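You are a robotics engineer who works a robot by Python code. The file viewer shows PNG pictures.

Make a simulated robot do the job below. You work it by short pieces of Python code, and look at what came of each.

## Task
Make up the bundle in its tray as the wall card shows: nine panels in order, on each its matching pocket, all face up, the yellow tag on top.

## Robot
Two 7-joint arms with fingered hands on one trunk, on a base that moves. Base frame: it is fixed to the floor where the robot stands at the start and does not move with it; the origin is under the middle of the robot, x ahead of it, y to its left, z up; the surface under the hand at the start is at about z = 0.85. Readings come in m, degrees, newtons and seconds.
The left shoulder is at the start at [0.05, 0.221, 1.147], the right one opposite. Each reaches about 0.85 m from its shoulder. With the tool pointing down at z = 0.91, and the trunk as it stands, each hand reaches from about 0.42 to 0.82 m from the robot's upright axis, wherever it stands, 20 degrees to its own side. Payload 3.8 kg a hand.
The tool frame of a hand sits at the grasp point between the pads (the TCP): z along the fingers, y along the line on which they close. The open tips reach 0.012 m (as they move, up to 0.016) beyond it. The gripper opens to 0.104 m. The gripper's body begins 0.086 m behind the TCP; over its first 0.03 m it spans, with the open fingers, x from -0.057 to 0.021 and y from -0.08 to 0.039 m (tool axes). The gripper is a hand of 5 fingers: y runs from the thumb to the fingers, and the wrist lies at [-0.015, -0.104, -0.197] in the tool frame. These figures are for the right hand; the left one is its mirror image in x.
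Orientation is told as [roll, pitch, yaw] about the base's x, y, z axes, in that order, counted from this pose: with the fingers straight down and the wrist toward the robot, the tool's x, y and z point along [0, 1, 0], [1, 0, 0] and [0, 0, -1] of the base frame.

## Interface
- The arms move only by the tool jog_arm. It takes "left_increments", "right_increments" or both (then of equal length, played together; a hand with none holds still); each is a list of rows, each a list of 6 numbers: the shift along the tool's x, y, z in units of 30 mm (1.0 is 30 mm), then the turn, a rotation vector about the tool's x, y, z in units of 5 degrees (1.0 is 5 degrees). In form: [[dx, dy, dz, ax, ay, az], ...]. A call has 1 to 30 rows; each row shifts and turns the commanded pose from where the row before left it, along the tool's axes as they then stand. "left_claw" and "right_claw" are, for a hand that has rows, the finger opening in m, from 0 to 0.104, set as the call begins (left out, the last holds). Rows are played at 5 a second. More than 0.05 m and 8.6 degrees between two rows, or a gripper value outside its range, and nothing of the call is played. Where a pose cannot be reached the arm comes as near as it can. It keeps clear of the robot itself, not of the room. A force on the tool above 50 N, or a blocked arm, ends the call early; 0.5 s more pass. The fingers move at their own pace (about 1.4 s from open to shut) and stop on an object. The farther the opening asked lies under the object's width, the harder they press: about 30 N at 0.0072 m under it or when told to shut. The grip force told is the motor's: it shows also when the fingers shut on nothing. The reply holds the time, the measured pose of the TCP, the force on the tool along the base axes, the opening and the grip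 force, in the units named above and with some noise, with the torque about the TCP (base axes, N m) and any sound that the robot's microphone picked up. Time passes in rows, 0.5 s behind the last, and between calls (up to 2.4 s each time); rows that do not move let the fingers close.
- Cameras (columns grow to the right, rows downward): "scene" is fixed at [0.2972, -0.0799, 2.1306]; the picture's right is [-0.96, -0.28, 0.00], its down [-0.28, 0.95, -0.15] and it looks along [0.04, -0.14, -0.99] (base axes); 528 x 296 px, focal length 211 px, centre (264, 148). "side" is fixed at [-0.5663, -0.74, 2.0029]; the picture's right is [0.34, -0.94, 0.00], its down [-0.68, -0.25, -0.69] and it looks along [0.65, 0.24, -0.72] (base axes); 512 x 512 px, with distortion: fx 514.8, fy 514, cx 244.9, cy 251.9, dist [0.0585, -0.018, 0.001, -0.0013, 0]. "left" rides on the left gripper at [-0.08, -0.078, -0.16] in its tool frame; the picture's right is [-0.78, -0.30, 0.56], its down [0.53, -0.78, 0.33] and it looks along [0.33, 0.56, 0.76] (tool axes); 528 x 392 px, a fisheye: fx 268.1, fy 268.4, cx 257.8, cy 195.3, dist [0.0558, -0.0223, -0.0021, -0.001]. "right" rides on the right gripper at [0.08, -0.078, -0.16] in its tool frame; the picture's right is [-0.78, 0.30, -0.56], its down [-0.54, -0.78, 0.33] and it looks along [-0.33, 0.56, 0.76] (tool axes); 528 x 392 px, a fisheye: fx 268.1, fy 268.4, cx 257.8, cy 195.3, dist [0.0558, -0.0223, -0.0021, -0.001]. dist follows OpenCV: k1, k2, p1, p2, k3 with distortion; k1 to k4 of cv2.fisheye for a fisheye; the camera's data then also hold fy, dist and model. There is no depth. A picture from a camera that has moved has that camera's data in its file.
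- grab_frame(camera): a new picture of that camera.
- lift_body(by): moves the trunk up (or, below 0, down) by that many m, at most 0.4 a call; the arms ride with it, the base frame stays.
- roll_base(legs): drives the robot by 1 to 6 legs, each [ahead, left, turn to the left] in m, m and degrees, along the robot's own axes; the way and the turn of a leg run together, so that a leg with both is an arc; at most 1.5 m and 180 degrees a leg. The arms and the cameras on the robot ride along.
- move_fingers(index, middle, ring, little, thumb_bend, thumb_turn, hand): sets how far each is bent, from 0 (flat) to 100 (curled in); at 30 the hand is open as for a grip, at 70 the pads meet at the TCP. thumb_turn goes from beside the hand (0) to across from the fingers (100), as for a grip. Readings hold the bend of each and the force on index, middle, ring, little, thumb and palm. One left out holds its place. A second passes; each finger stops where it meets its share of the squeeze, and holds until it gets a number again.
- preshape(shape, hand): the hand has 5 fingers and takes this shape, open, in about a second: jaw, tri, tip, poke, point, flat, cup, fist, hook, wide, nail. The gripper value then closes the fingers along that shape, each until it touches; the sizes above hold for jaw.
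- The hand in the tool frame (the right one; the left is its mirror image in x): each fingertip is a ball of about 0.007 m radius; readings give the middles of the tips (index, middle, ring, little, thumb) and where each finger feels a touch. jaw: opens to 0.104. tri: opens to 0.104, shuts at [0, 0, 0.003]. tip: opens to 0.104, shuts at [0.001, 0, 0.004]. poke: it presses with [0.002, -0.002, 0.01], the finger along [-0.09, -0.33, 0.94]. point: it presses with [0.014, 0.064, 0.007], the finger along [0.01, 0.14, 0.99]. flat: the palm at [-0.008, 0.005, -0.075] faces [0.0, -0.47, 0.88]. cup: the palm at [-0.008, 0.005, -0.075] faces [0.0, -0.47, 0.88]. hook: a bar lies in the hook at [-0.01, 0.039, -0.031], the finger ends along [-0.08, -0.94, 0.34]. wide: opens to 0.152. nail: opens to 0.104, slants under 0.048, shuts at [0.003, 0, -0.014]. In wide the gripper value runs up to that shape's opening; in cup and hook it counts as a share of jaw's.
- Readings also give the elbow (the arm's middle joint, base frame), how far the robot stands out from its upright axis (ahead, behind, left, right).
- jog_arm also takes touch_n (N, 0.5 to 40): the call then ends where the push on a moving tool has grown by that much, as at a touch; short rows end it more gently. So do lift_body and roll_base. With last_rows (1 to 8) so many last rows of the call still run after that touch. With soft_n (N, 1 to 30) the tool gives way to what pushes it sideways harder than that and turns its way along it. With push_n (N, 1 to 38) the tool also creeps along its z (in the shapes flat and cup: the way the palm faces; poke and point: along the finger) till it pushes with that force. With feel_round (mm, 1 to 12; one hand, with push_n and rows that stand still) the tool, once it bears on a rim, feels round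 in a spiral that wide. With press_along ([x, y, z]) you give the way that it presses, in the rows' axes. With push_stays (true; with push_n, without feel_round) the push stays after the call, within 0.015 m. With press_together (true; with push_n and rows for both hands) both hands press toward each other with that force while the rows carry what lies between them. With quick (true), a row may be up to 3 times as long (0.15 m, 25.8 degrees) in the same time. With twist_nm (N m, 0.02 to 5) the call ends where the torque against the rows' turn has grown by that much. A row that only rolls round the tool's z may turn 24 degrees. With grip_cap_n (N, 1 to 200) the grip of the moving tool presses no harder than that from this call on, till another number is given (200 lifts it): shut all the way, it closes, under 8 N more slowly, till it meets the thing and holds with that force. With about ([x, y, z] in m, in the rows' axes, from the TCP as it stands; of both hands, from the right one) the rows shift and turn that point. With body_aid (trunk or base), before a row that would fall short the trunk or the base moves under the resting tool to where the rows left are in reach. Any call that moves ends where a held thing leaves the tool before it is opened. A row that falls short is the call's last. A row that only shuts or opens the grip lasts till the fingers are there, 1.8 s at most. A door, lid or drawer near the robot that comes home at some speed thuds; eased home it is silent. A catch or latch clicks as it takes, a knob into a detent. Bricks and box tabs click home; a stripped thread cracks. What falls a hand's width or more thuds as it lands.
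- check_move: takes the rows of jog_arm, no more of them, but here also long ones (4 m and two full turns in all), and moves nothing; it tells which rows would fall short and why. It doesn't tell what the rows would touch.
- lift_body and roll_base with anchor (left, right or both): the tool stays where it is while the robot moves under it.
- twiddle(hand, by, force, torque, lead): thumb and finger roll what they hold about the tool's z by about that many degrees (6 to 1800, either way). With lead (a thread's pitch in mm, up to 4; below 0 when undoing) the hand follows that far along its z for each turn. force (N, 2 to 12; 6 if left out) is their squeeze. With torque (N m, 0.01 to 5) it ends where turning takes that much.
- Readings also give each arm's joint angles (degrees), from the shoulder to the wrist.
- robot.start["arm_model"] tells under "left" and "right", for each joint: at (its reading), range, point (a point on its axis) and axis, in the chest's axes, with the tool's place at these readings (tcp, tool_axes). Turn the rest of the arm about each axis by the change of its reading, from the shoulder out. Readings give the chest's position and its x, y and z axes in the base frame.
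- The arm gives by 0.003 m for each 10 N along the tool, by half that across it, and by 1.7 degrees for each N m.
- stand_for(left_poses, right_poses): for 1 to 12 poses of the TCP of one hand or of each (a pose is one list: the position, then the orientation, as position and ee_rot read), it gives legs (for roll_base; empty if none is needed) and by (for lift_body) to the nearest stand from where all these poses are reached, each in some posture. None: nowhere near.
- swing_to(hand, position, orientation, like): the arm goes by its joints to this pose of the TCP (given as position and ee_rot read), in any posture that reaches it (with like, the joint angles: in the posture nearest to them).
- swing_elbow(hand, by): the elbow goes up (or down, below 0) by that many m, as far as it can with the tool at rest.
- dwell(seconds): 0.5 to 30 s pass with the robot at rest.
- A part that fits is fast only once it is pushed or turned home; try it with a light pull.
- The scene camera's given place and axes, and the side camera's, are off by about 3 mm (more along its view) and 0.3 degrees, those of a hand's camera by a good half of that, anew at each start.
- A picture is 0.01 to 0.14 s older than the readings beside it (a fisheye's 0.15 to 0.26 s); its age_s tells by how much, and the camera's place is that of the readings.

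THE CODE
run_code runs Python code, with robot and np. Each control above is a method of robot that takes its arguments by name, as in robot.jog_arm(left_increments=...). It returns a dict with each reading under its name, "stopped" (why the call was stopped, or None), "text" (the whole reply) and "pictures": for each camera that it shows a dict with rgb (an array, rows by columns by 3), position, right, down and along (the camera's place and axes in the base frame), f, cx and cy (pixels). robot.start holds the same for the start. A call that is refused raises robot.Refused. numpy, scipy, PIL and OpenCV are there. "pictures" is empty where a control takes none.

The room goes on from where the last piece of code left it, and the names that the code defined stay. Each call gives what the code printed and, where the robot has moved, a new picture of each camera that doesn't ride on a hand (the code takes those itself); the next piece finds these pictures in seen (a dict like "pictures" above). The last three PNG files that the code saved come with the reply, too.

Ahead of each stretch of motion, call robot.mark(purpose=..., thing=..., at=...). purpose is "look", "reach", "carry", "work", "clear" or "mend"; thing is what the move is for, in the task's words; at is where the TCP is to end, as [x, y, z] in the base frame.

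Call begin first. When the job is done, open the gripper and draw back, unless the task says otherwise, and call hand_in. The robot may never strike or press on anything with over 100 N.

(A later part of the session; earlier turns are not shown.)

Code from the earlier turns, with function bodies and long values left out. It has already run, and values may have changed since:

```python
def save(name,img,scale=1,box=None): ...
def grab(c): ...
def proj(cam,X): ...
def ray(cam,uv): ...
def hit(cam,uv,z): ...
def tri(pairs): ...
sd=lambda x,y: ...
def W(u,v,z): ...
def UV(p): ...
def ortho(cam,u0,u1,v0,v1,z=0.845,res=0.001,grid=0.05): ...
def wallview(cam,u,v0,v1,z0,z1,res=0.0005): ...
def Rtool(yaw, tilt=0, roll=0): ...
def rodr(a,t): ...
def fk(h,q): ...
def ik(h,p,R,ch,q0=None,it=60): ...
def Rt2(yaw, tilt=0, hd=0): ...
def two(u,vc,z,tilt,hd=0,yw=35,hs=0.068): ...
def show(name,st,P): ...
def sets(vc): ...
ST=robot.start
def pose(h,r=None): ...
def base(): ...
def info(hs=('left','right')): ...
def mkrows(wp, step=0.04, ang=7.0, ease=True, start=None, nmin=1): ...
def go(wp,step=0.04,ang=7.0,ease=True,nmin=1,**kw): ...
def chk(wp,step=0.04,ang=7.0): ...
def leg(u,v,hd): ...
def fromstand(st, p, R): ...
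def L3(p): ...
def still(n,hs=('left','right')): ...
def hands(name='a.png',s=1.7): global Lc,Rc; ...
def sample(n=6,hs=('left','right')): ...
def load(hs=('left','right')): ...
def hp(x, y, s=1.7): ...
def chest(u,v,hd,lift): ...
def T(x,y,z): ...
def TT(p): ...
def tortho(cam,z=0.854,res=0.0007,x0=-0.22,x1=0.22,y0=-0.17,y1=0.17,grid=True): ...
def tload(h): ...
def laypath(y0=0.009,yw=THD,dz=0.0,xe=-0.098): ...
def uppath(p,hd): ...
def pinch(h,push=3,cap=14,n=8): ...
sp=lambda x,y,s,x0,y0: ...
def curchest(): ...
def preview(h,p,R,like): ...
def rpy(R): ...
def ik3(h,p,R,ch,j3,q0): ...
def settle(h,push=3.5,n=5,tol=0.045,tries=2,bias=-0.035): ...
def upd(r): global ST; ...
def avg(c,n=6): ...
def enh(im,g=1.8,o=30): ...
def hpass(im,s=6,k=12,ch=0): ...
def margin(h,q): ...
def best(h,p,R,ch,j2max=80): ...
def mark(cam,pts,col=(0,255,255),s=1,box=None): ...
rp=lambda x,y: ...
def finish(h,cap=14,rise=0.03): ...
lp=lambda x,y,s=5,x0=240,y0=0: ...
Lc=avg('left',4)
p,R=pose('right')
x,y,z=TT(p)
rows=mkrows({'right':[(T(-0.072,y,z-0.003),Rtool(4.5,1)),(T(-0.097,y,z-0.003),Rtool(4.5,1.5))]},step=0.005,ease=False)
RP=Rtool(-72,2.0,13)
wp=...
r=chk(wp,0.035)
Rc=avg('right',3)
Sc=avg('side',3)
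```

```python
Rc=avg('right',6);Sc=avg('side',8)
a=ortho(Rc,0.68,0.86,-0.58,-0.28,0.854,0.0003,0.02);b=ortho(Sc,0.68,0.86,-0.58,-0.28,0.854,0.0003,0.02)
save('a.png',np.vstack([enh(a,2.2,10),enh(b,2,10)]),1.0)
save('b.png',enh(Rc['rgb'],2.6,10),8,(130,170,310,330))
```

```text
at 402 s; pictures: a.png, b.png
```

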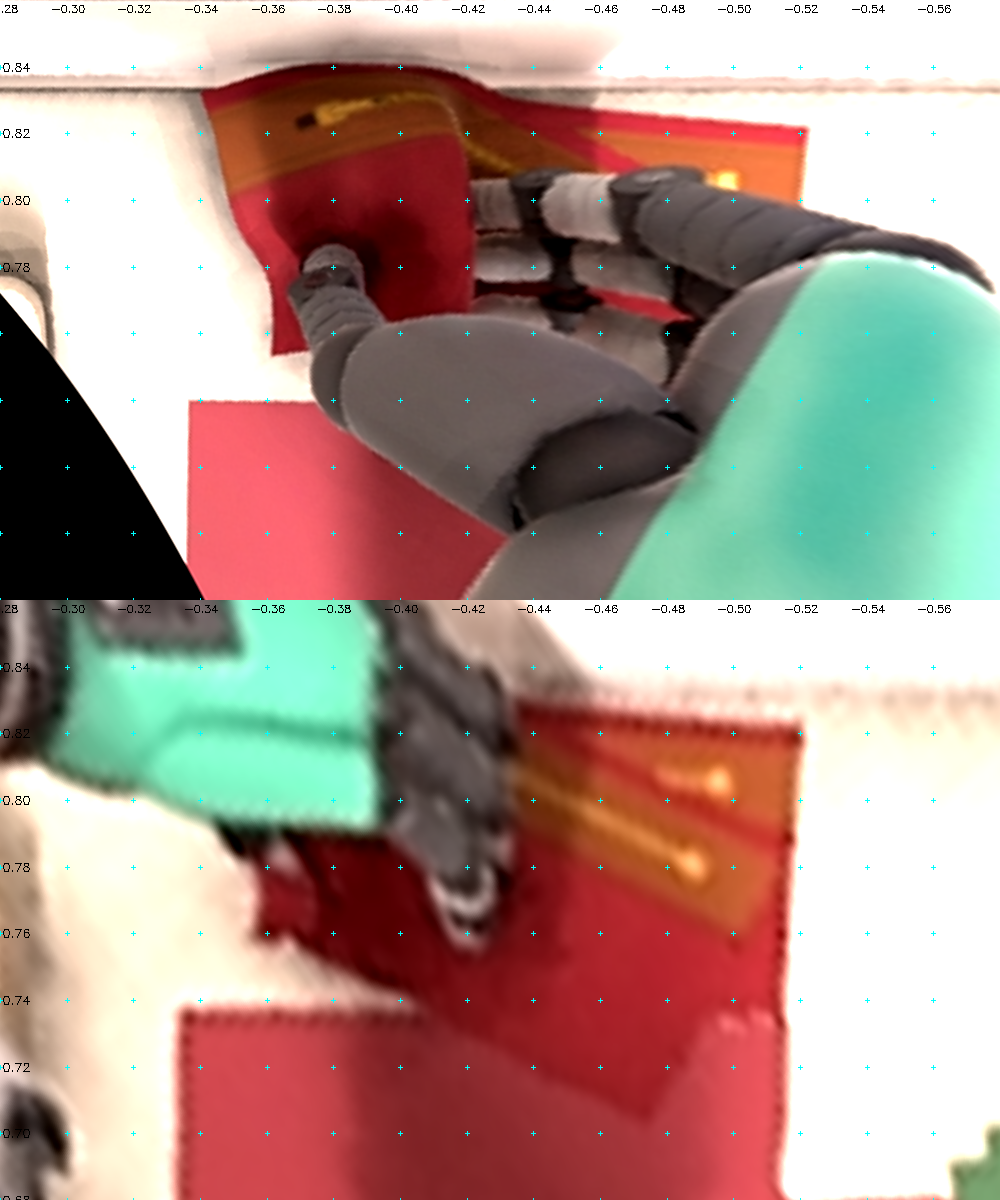

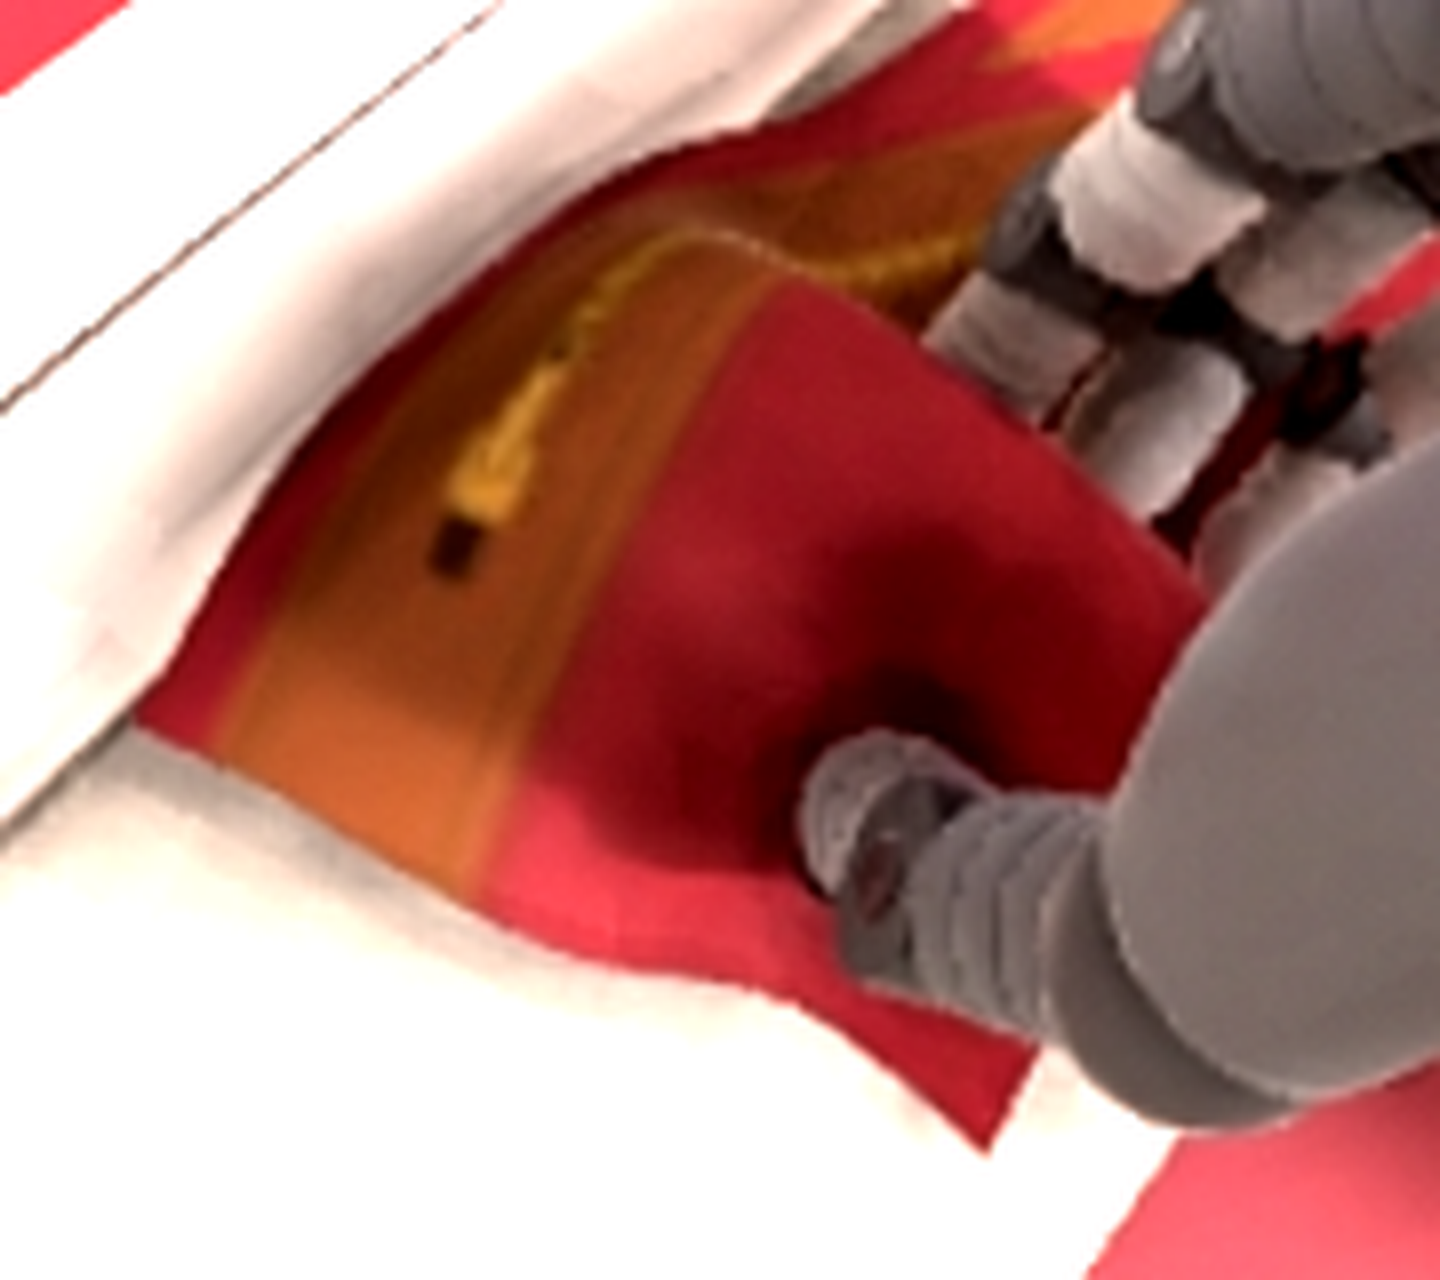

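```python
robot.mark(purpose='mend',thing='red pocket for panel 4, take only the top crest',at=list(map(float,W(0.78,-0.397,0.887))))
go({'right':[(W(0.781,-0.397,0.886),Rtool(-72,2,13))]},step=0.008,right_claw=0.045)
info(['right'])
Rc=avg('right',6);Sc=avg('side',8);Lc=avg('left',4)
a=ortho(Rc,0.68,0.86,-0.58,-0.28,0.854,0.0003,0.02);b=ortho(Sc,0.68,0.86,-0.58,-0.28,0.854,0.0003,0.02)
save('a.png',np.vstack([enh(a,2.2,10),enh(b,2,10)]),1.0)
save('b.png',enh(Rc['rgb'],2.4,10),6,(110,140,330,360))
save('c.png',enh(Sc['rgb'],2,10),14,(320,225,400,300))
```

```text
t 403.5 base [ 0.092 -0.113  0.5  ] chest [0.036, -0.1348, 1.216] [0.9266, -0.3679, -0.0774]
right uvz [ 0.7811 -0.3967  0.8829] rot [ 13.1  -1.8 -71.8] F [-0.1, 0.6, -0.2] w 0.0452 g 0.2 ff [0.0, 0.1, 0.1, 0.0, 0.0, 0.1] q [ 76  26 -82  53  36 -78 111] el [ 0.39 -0.43  1.13]
at 404 s; pictures: scene, side, a.png, b.png, c.png
```

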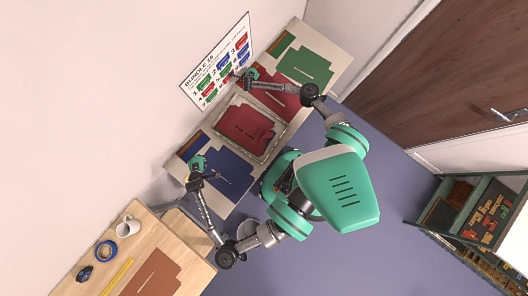

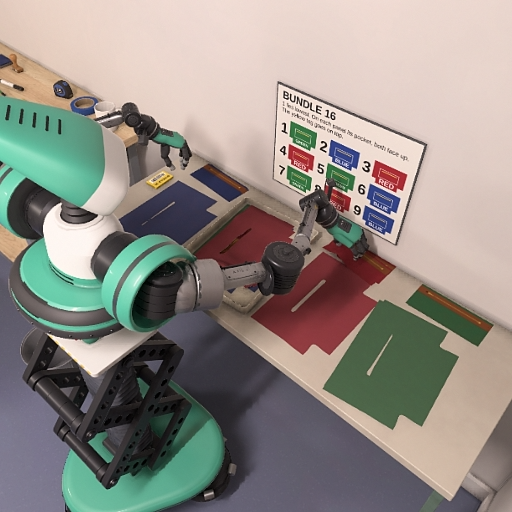

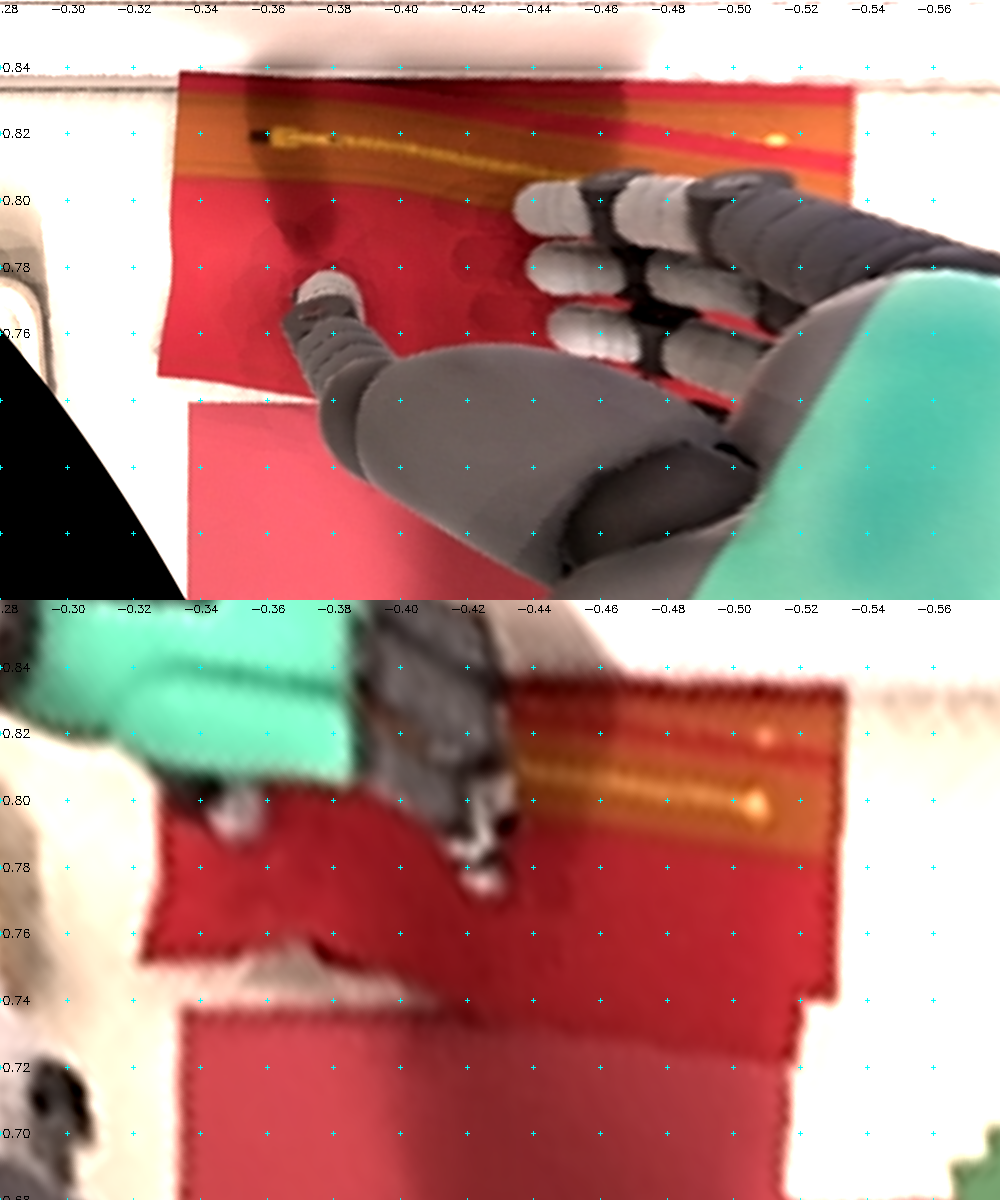

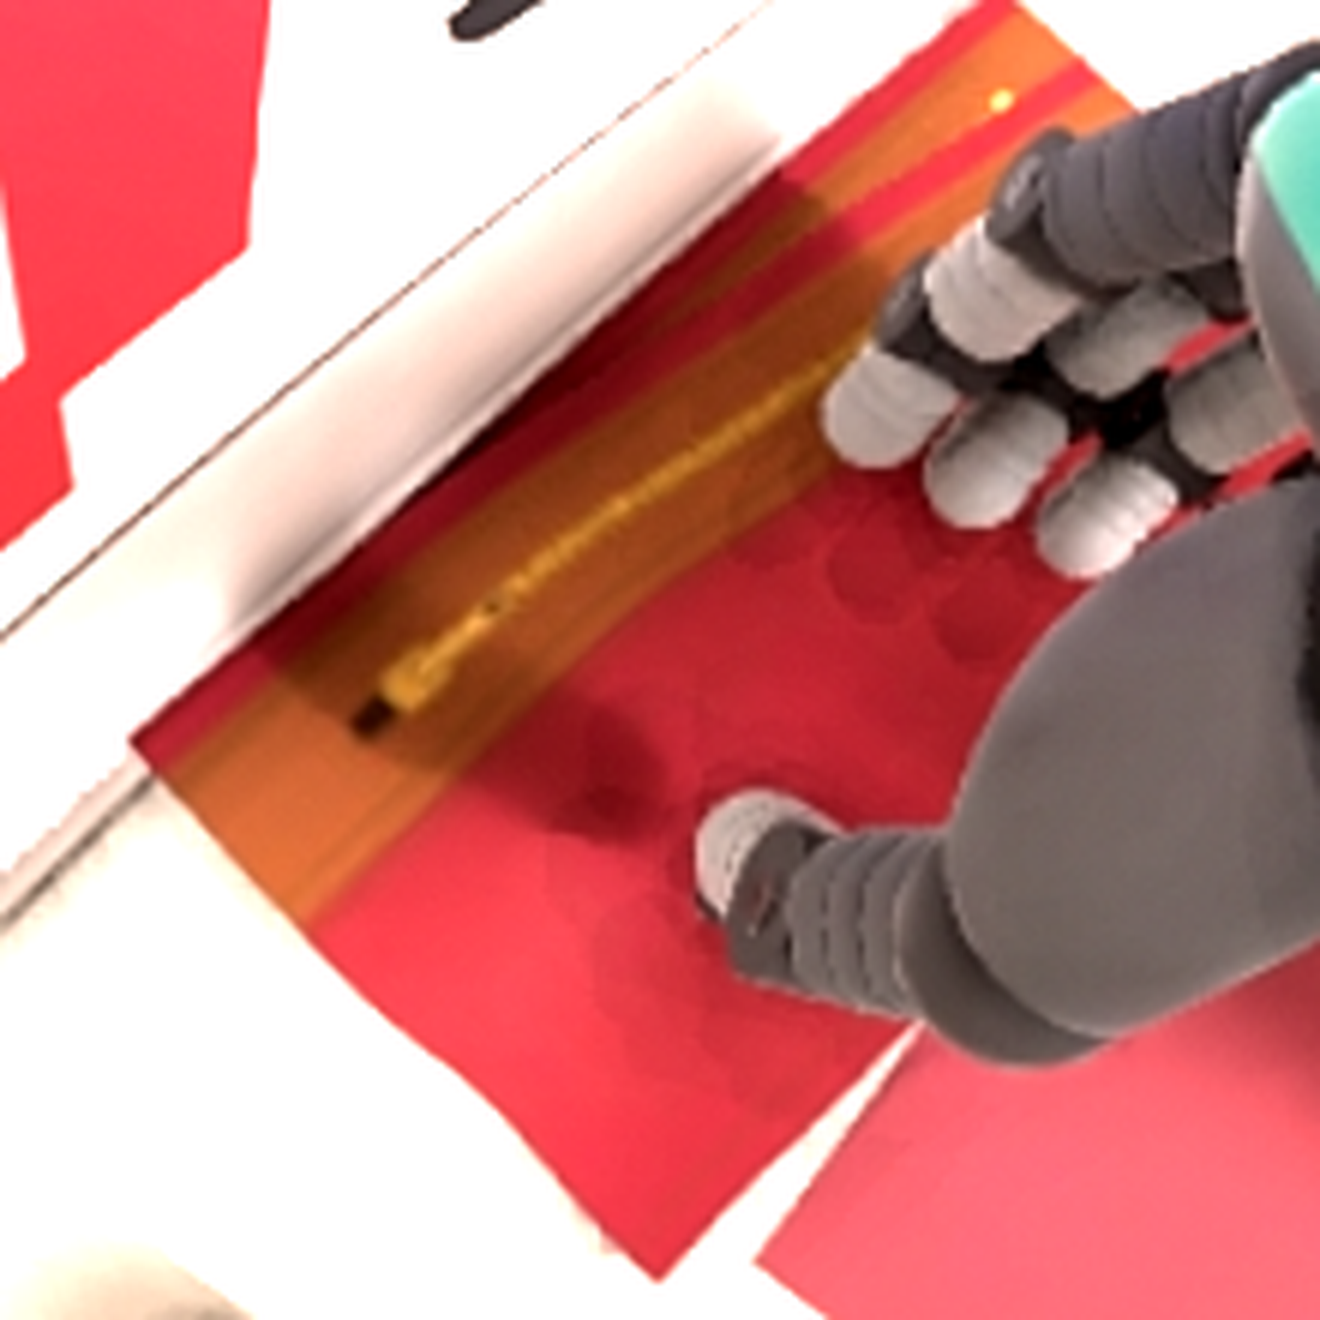

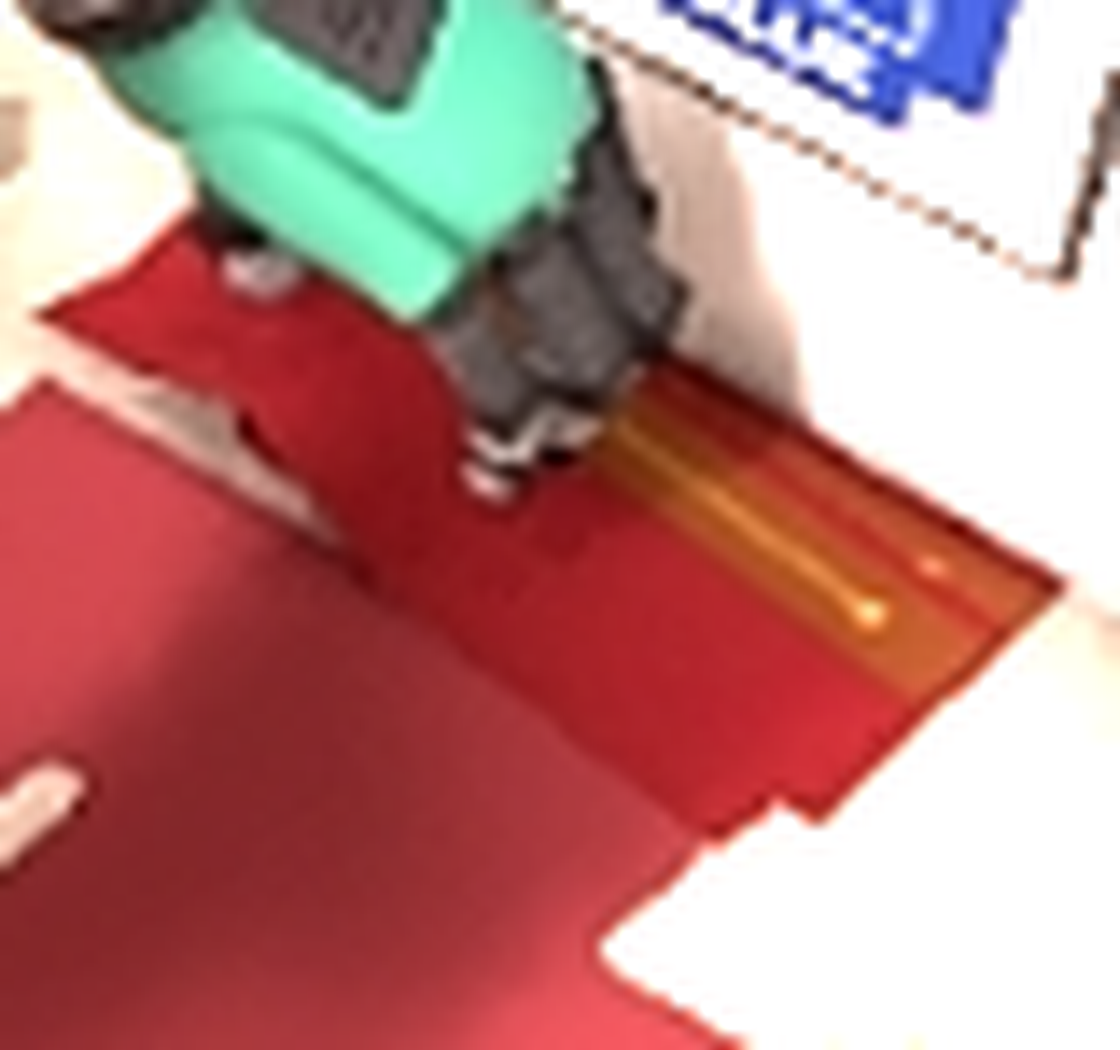

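```python
RP=Rtool(-79,2.9,15)
robot.mark(purpose='mend',thing='red pocket for panel 4, pinch its middle more lightly',at=list(map(float,W(0.781,-0.432,0.865))))
wp={'right':[(W(0.781,-0.425,0.885),RP),(W(0.781,-0.432,0.8665),RP)]}
r=chk(wp,0.008)
go(wp,step=0.008,right_claw=0.088)
settle('right',push=1.8,n=6,tol=0.03,bias=-0.01)
print(ST.get('right_mean force'))
upd(robot.jog_arm(**still(5,['right']),right_claw=0.055,push_n=1.8))
info(['right']);print(tload('right'),ST.get('right_mean force'))
Rc=avg('right',4);Sc=avg('side',6)
a=ortho(Rc,0.68,0.86,-0.58,-0.28,0.854,0.0003,0.02);b=ortho(Sc,0.68,0.86,-0.58,-0.28,0.854,0.0003,0.02)
save('a.png',np.vstack([enh(a,2.2,10),enh(b,2,10)]),1.0)
save('b.png',enh(Rc['rgb'],2,10),4,(60,120,360,392))
```

```text
every row is in reach
right fingertips at the last pose, as now bent (base frame): [[0.561, -0.725, 0.866], [0.545, -0.723, 0.862], [0.529, -0.72, 0.862], [0.51, -0.718, 0.869], [0.567, -0.665, 0.863]]
  settle F 2.5 tx 0.174 z 0.8642 w 0.0892 g 0.0 [15.0, -2.6, -101.2]
  settle F 1.6 tx -0.072 z 0.8639 w 0.0859 g 0.0 [14.7, -2.1, -101.2]
  settle F 2.3 tx 0.092 z 0.8642 w 0.0890 g 8.8 [14.9, -2.1, -101.0]
[-0.45, 0.0, 2.47]
t 410.8 base [ 0.092 -0.113  0.5  ] chest [0.0357, -0.1347, 1.216] [0.9267, -0.3679, -0.0772]
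right uvz [ 0.7813 -0.4327  0.8656] rot [ 14.6  -2.3 -78.7] F [-1.3, -0.2, 1.0] w 0.0346 g 2.0 ff [0.0, 0.0, 0.0, 0.0, 0.0, 0.0] q [ 74  25 -80  46  34 -76 115] el [ 0.39 -0.43  1.12]
(np.float64(1.2620009082219683), np.float64(-0.012902017179230368)) [-0.39, -0.18, 2.39]
at 411 s; pictures: scene, side, a.png, b.png
```

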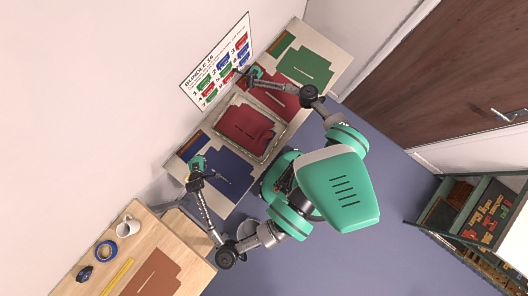

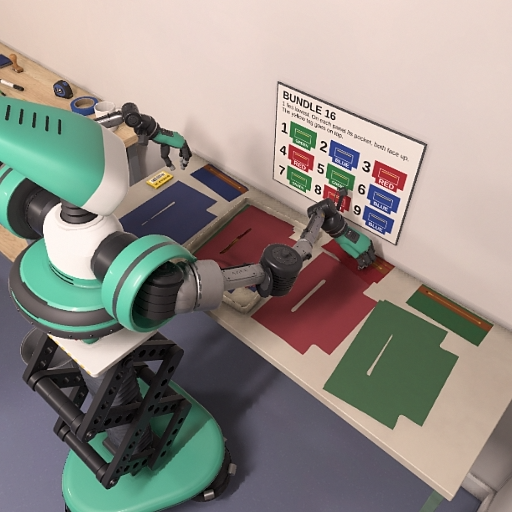

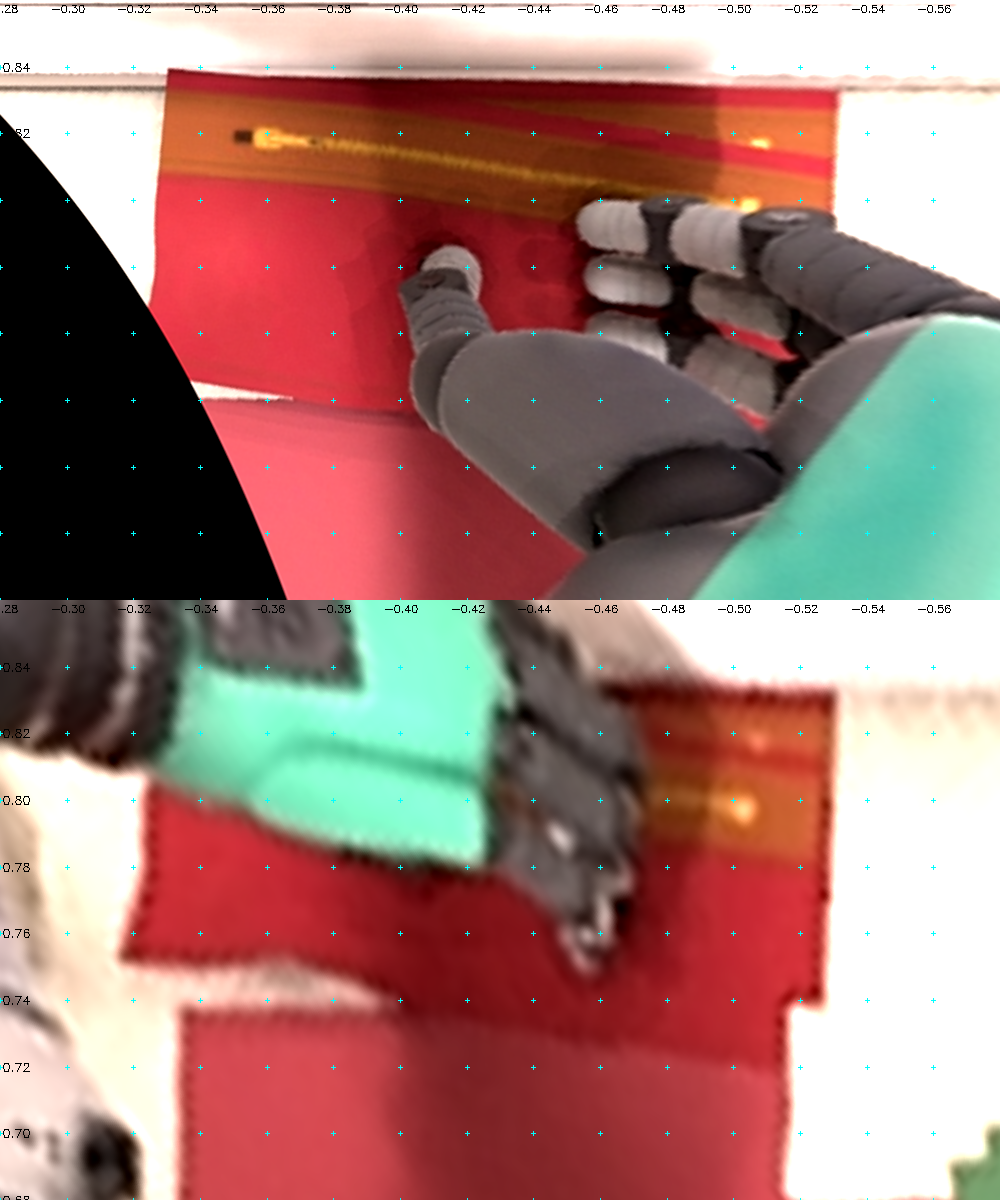

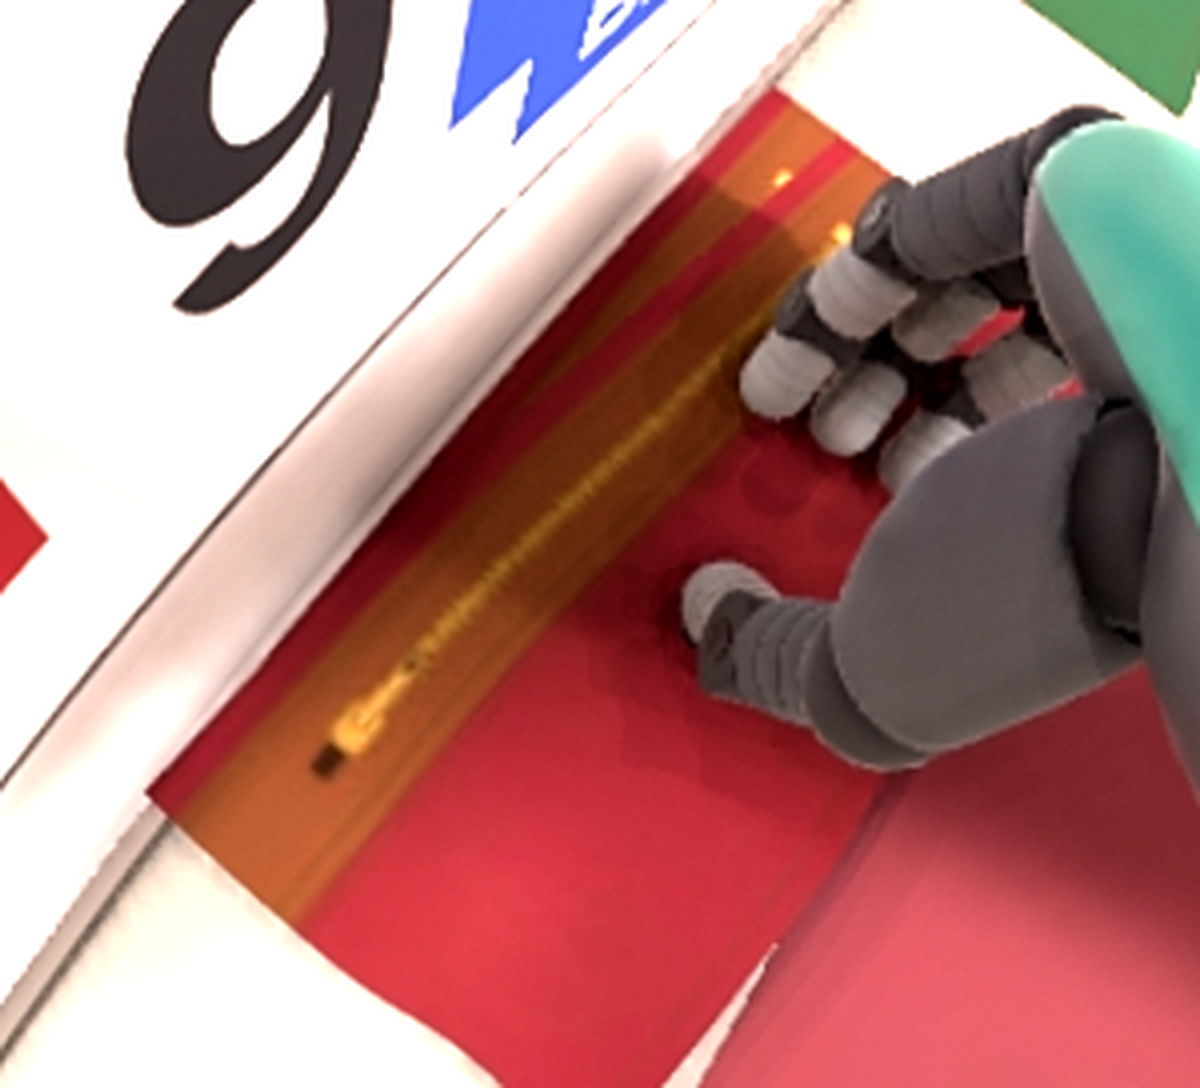

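```python
RP=Rtool(-79,2.2,14.5)
rows=mkrows({'right':[(W(0.781,-0.432,0.873),RP),(W(0.781,-0.432,0.873),RP),(W(0.781,-0.432,0.8655),RP)]},step=0.003,nmin=6)
upd(robot.jog_arm(**rows,right_claw=0.095))
settle('right',push=3.0,n=5,tol=0.045,tries=1,bias=-0.01)
print(ST.get('right_mean force'))
upd(robot.jog_arm(**still(4,['right']),right_claw=0.068))
info(['right']);print(tload('right'),ST.get('right_mean force'))
Rc=avg('right',4);Sc=avg('side',6)
a=ortho(Rc,0.68,0.86,-0.58,-0.28,0.854,0.0003,0.02);b=ortho(Sc,0.68,0.86,-0.58,-0.28,0.854,0.0003,0.02)
save('a.png',np.vstack([enh(a,2.2,10),enh(b,2,10)]),1.0)
save('b.png',enh(Rc['rgb'],2,10),4,(60,120,360,392))
```

```text
settle F 2.8 tx 0.078 z 0.8632 w 0.0959 g 0.1 [14.6, -2.2, -101.5]
  settle F 2.1 tx 0.002 z 0.8632 w 0.0953 g 0.1 [14.6, -2.2, -101.5]
[0.5, 0.2, 2.74]
t 416.1 base [ 0.092 -0.113  0.5  ] chest [0.0355, -0.1343, 1.216] [0.9267, -0.368, -0.0768]
right uvz [ 0.7812 -0.4323  0.8646] rot [ 14.7  -2.4 -79.4] F [-0.1, -1.4, 4.5] w 0.0404 g 1.9 ff [0.1, 0.1, 0.0, 0.1, 0.0, 0.0] q [ 74  24 -80  45  33 -76 115] el [ 0.39 -0.42  1.12]
(np.float64(4.245945960678302), np.float64(-0.11521439036458753)) [0.0, -0.18, 4.27]
at 417 s; pictures: scene, side, a.png, b.png
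```

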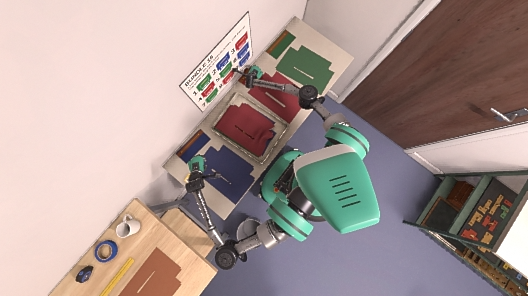

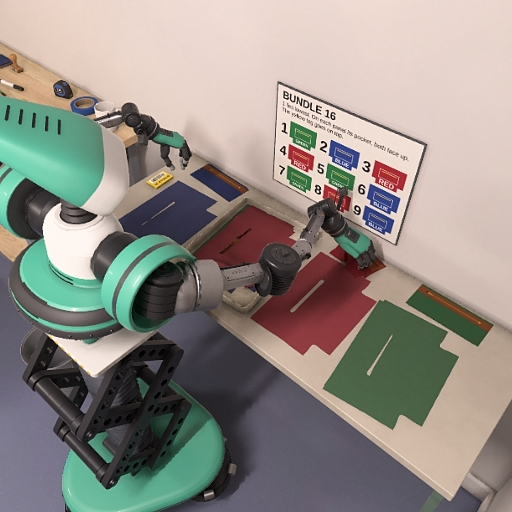

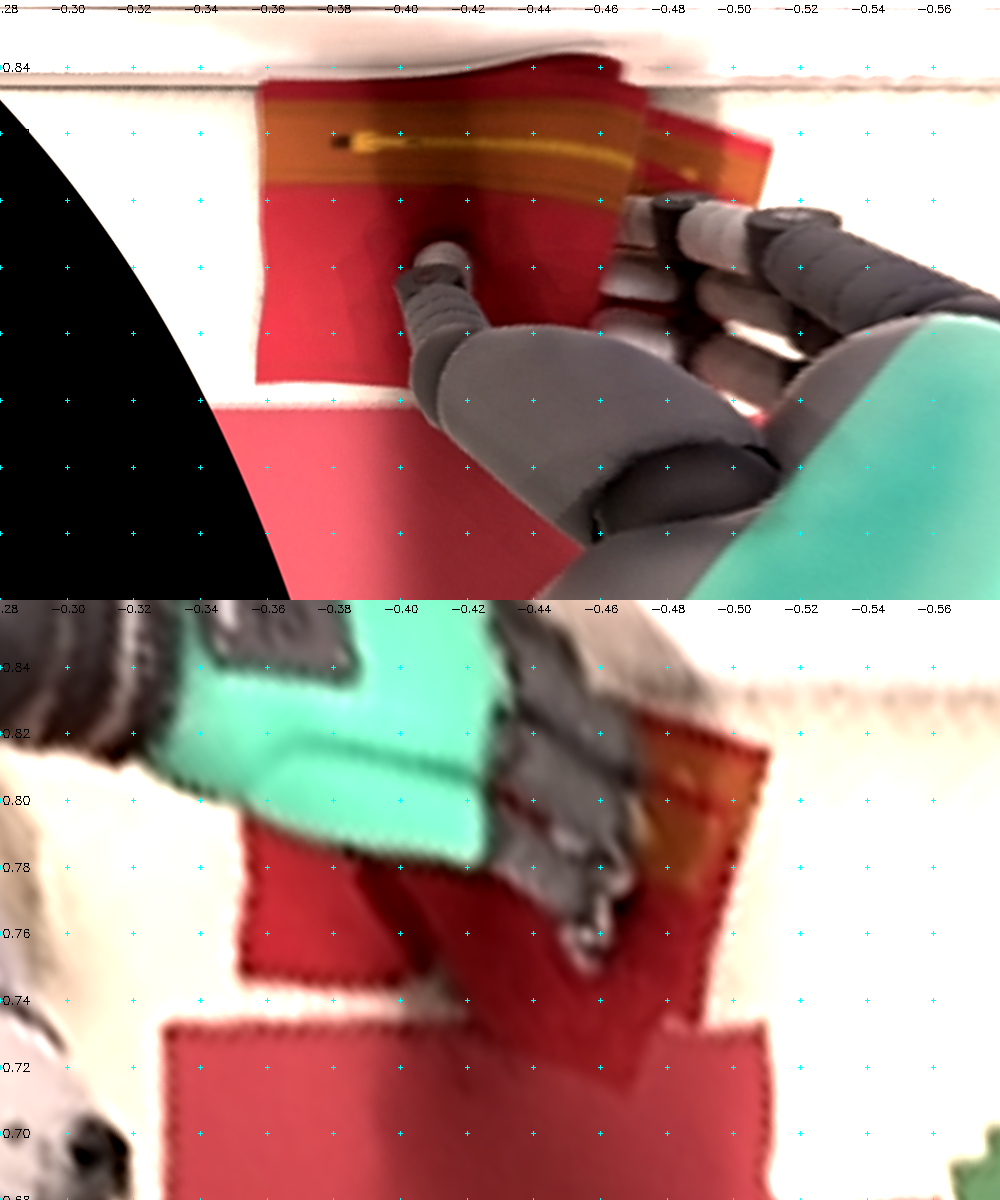

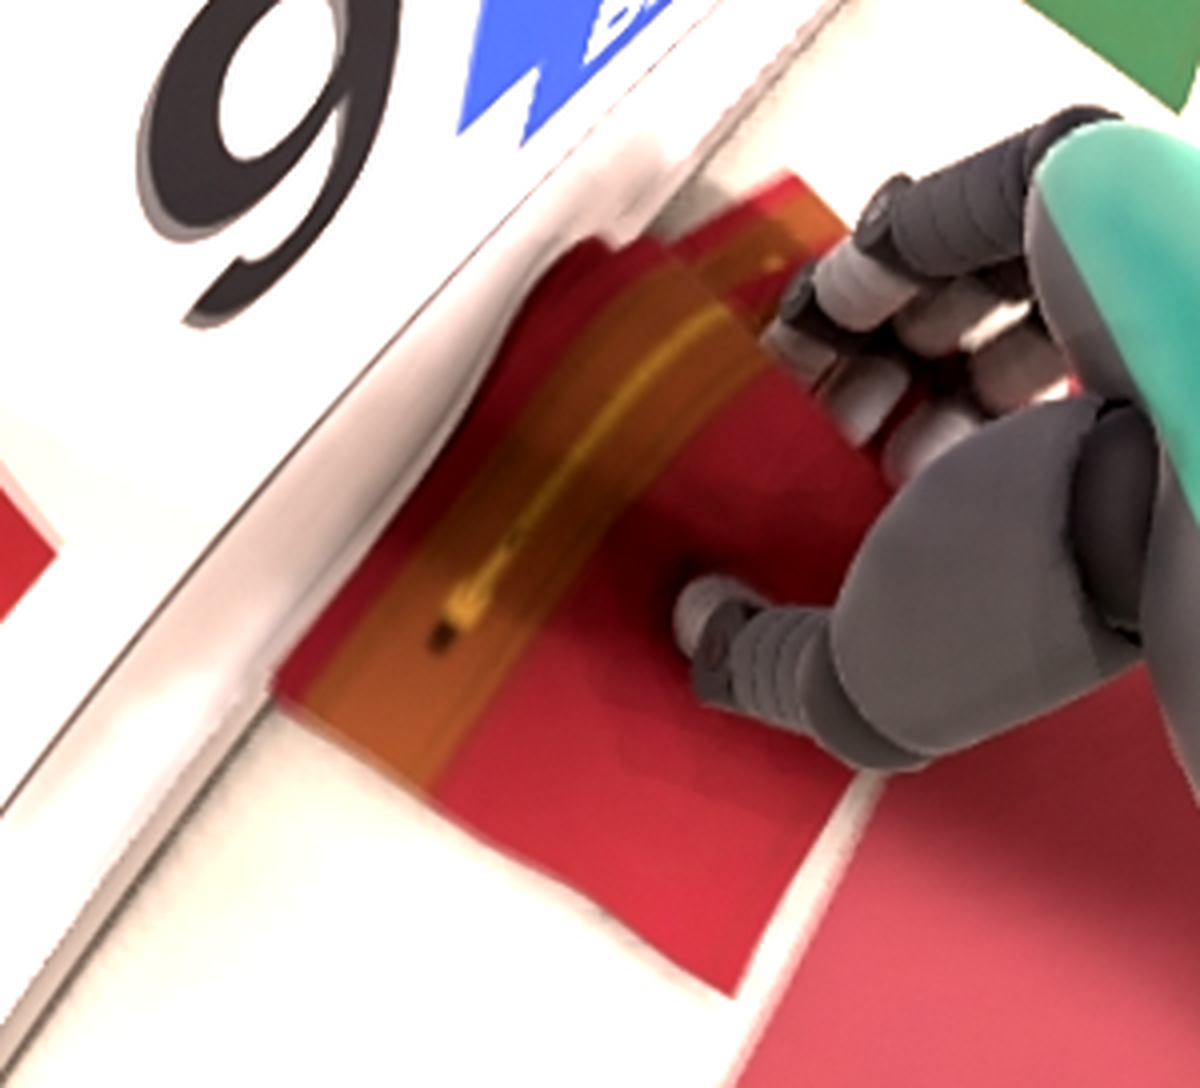

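```python
robot.mark(purpose='mend',thing='red pockets, part the two plies',at=list(map(float,W(0.775,-0.47,0.905))))
go({'right':[(W(0.778,-0.435,0.89),Rtool(-79,2,16)),(W(0.772,-0.46,0.91),Rtool(-79,1,22))]},step=0.015,right_claw=0.05)
upd(robot.preshape(shape='tip',hand='right'))
print(ST['right_fingertips'],ST['right_bend'],ST['right_gripper_width'])
info(['right'])
Rc=avg('right',4);Sc=avg('side',6)
a=ortho(Rc,0.68,0.86,-0.60,-0.30,0.854,0.0003,0.02);b=ortho(Sc,0.68,0.86,-0.60,-0.30,0.854,0.0003,0.02)
save('a.png',np.vstack([enh(a,2.2,10),enh(b,2,10)]),1.0)
save('b.png',enh(Rc['rgb'],1.6,10),3)
```

```text
[[0.0002, 0.0582, 0.0021], [-0.0093, -0.0028, -0.0436], [-0.0247, -0.0071, -0.0531], [-0.0354, -0.0095, -0.0569], [0.0, -0.059, 0.0018]] [31.0, 90.0, 94.0, 93.0, 30.0, 97.0] 0.0973
t 419.0 base [ 0.092 -0.113  0.5  ] chest [0.036, -0.1348, 1.216] [0.9266, -0.3679, -0.0774]
right uvz [ 0.7742 -0.4598  0.9059] rot [ 21.9  -0.5 -79. ] F [0.4, -0.2, 0.0] w 0.0973 g 0.0 ff [0.0, 0.0, 0.0, 0.0, 0.0, 0.0] q [ 74  38 -77  64  32 -77 120] el [ 0.36 -0.49  1.13]
at 420 s; pictures: scene, side, a.png, b.png
```

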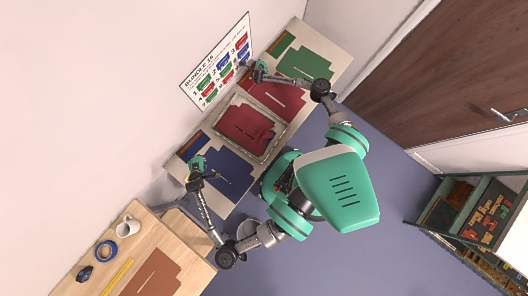

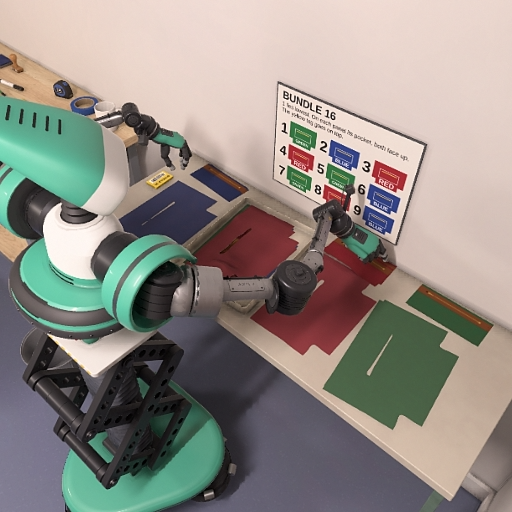

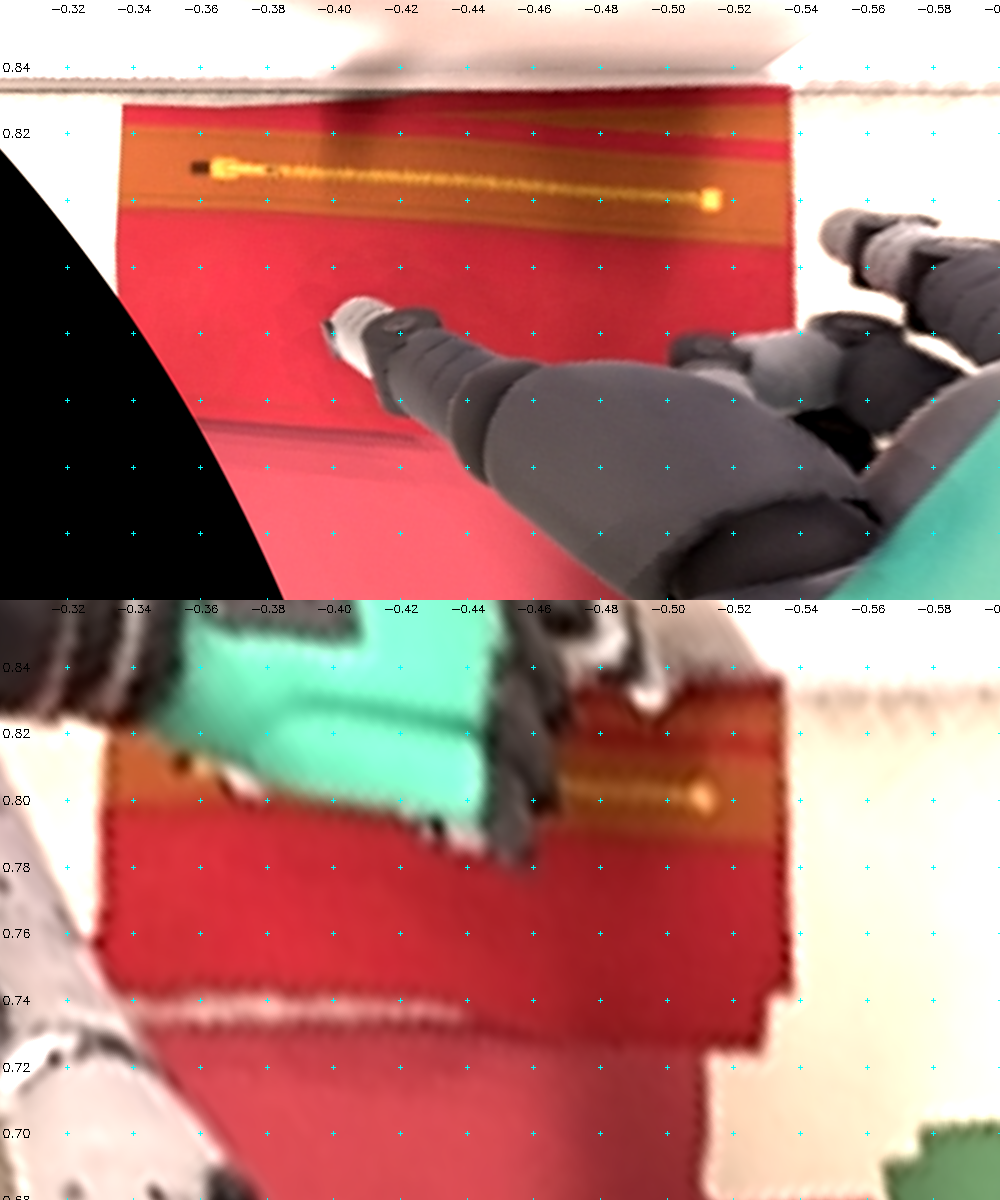

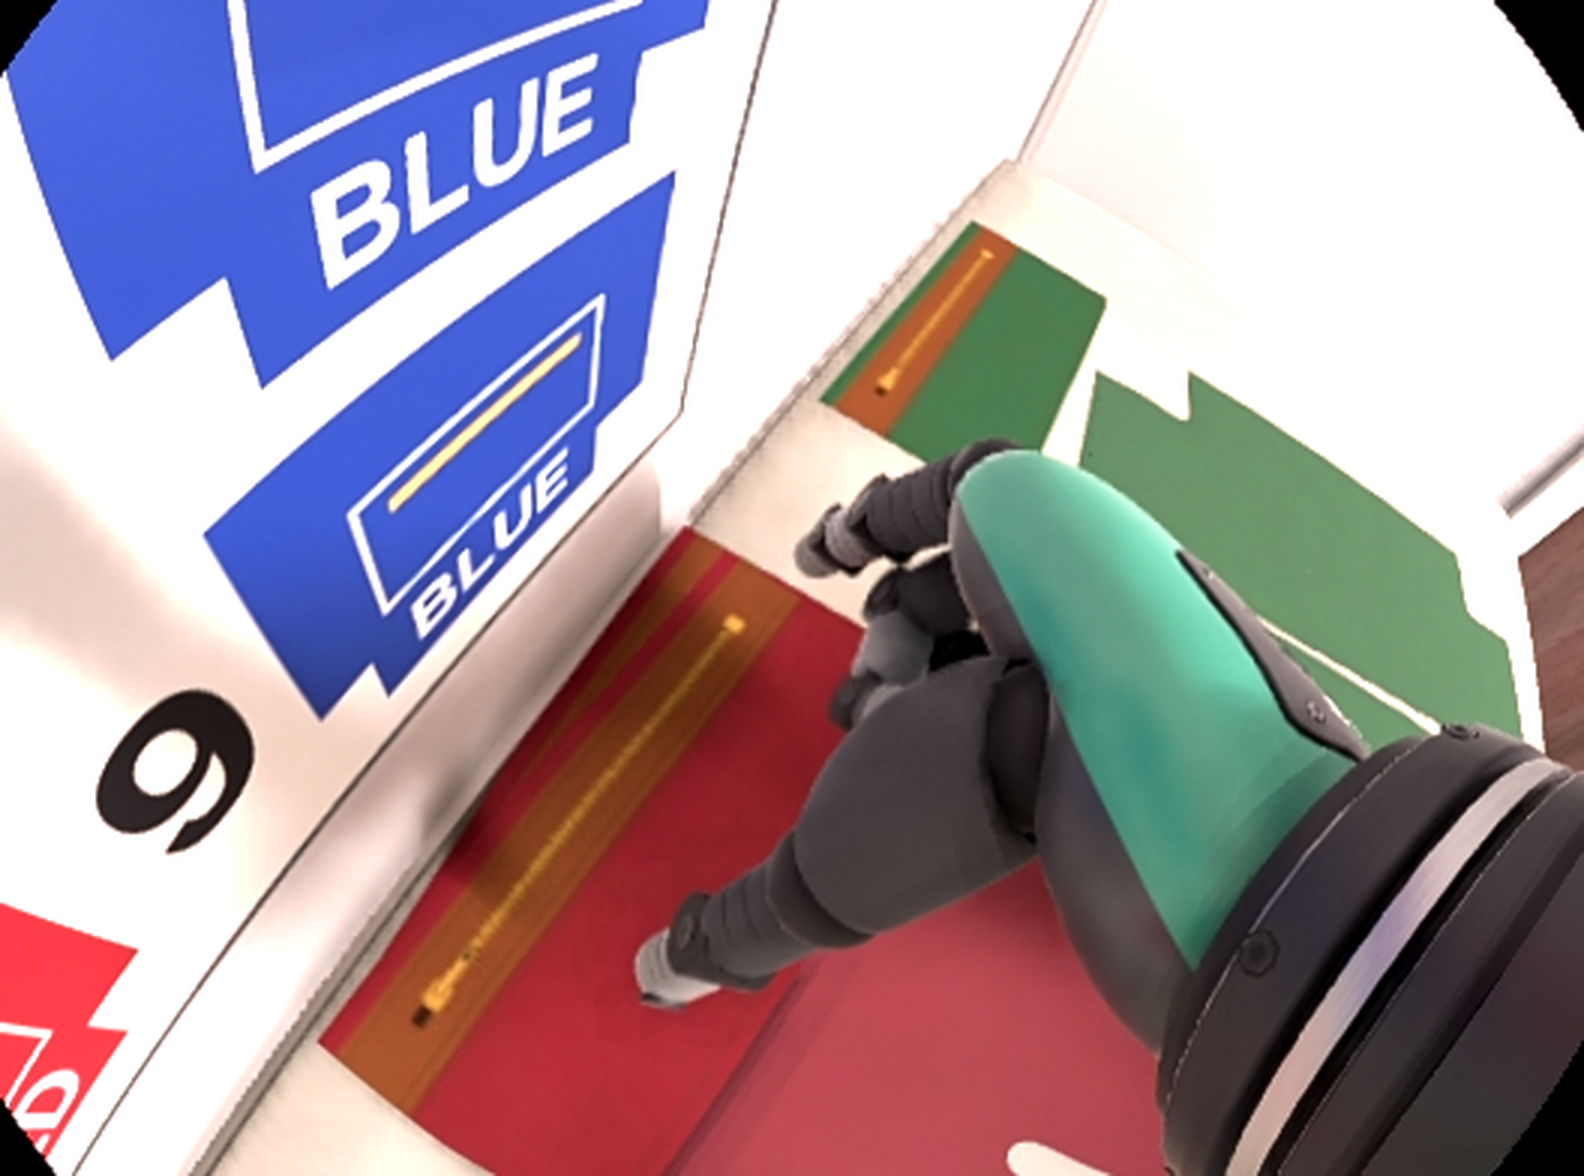

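```python
def tipto(h,k,X,R):
    return X-R@np.array(ST[h+'_fingertips'][k])
def tips(h,f=None):
    p,R=pose(h);return [np.round((f or UV)(p+R@np.array(t)),4) for t in ST[h+'_fingertips']]
RD=Rtool(-75,-8,14)
wp={'right':[(tipto('right',0,W(0.735,-0.518,0.878),RD),RD)]}
go(wp,step=0.02)
print(tips('right'))
Rc=avg('right',5);Sc=avg('side',6)
a=ortho(Rc,0.68,0.80,-0.58,-0.46,0.853,0.00015,0.01);b=ortho(Sc,0.68,0.80,-0.58,-0.46,0.853,0.00015,0.01)
save('a.png',np.hstack([enh(a,2.0,10),enh(b,1.8,10)]),1.0)
save('b.png',enh(Rc['rgb'],1.6,10),3)
```

```text
[array([ 0.735 , -0.5176,  0.8797]), array([ 0.7005, -0.4697,  0.9329]), array([ 0.6824, -0.472 ,  0.9374]), array([ 0.6708, -0.4744,  0.9405]), array([ 0.7041, -0.4057,  0.8959])]
at 425 s; pictures: scene, side, a.png, b.png
```

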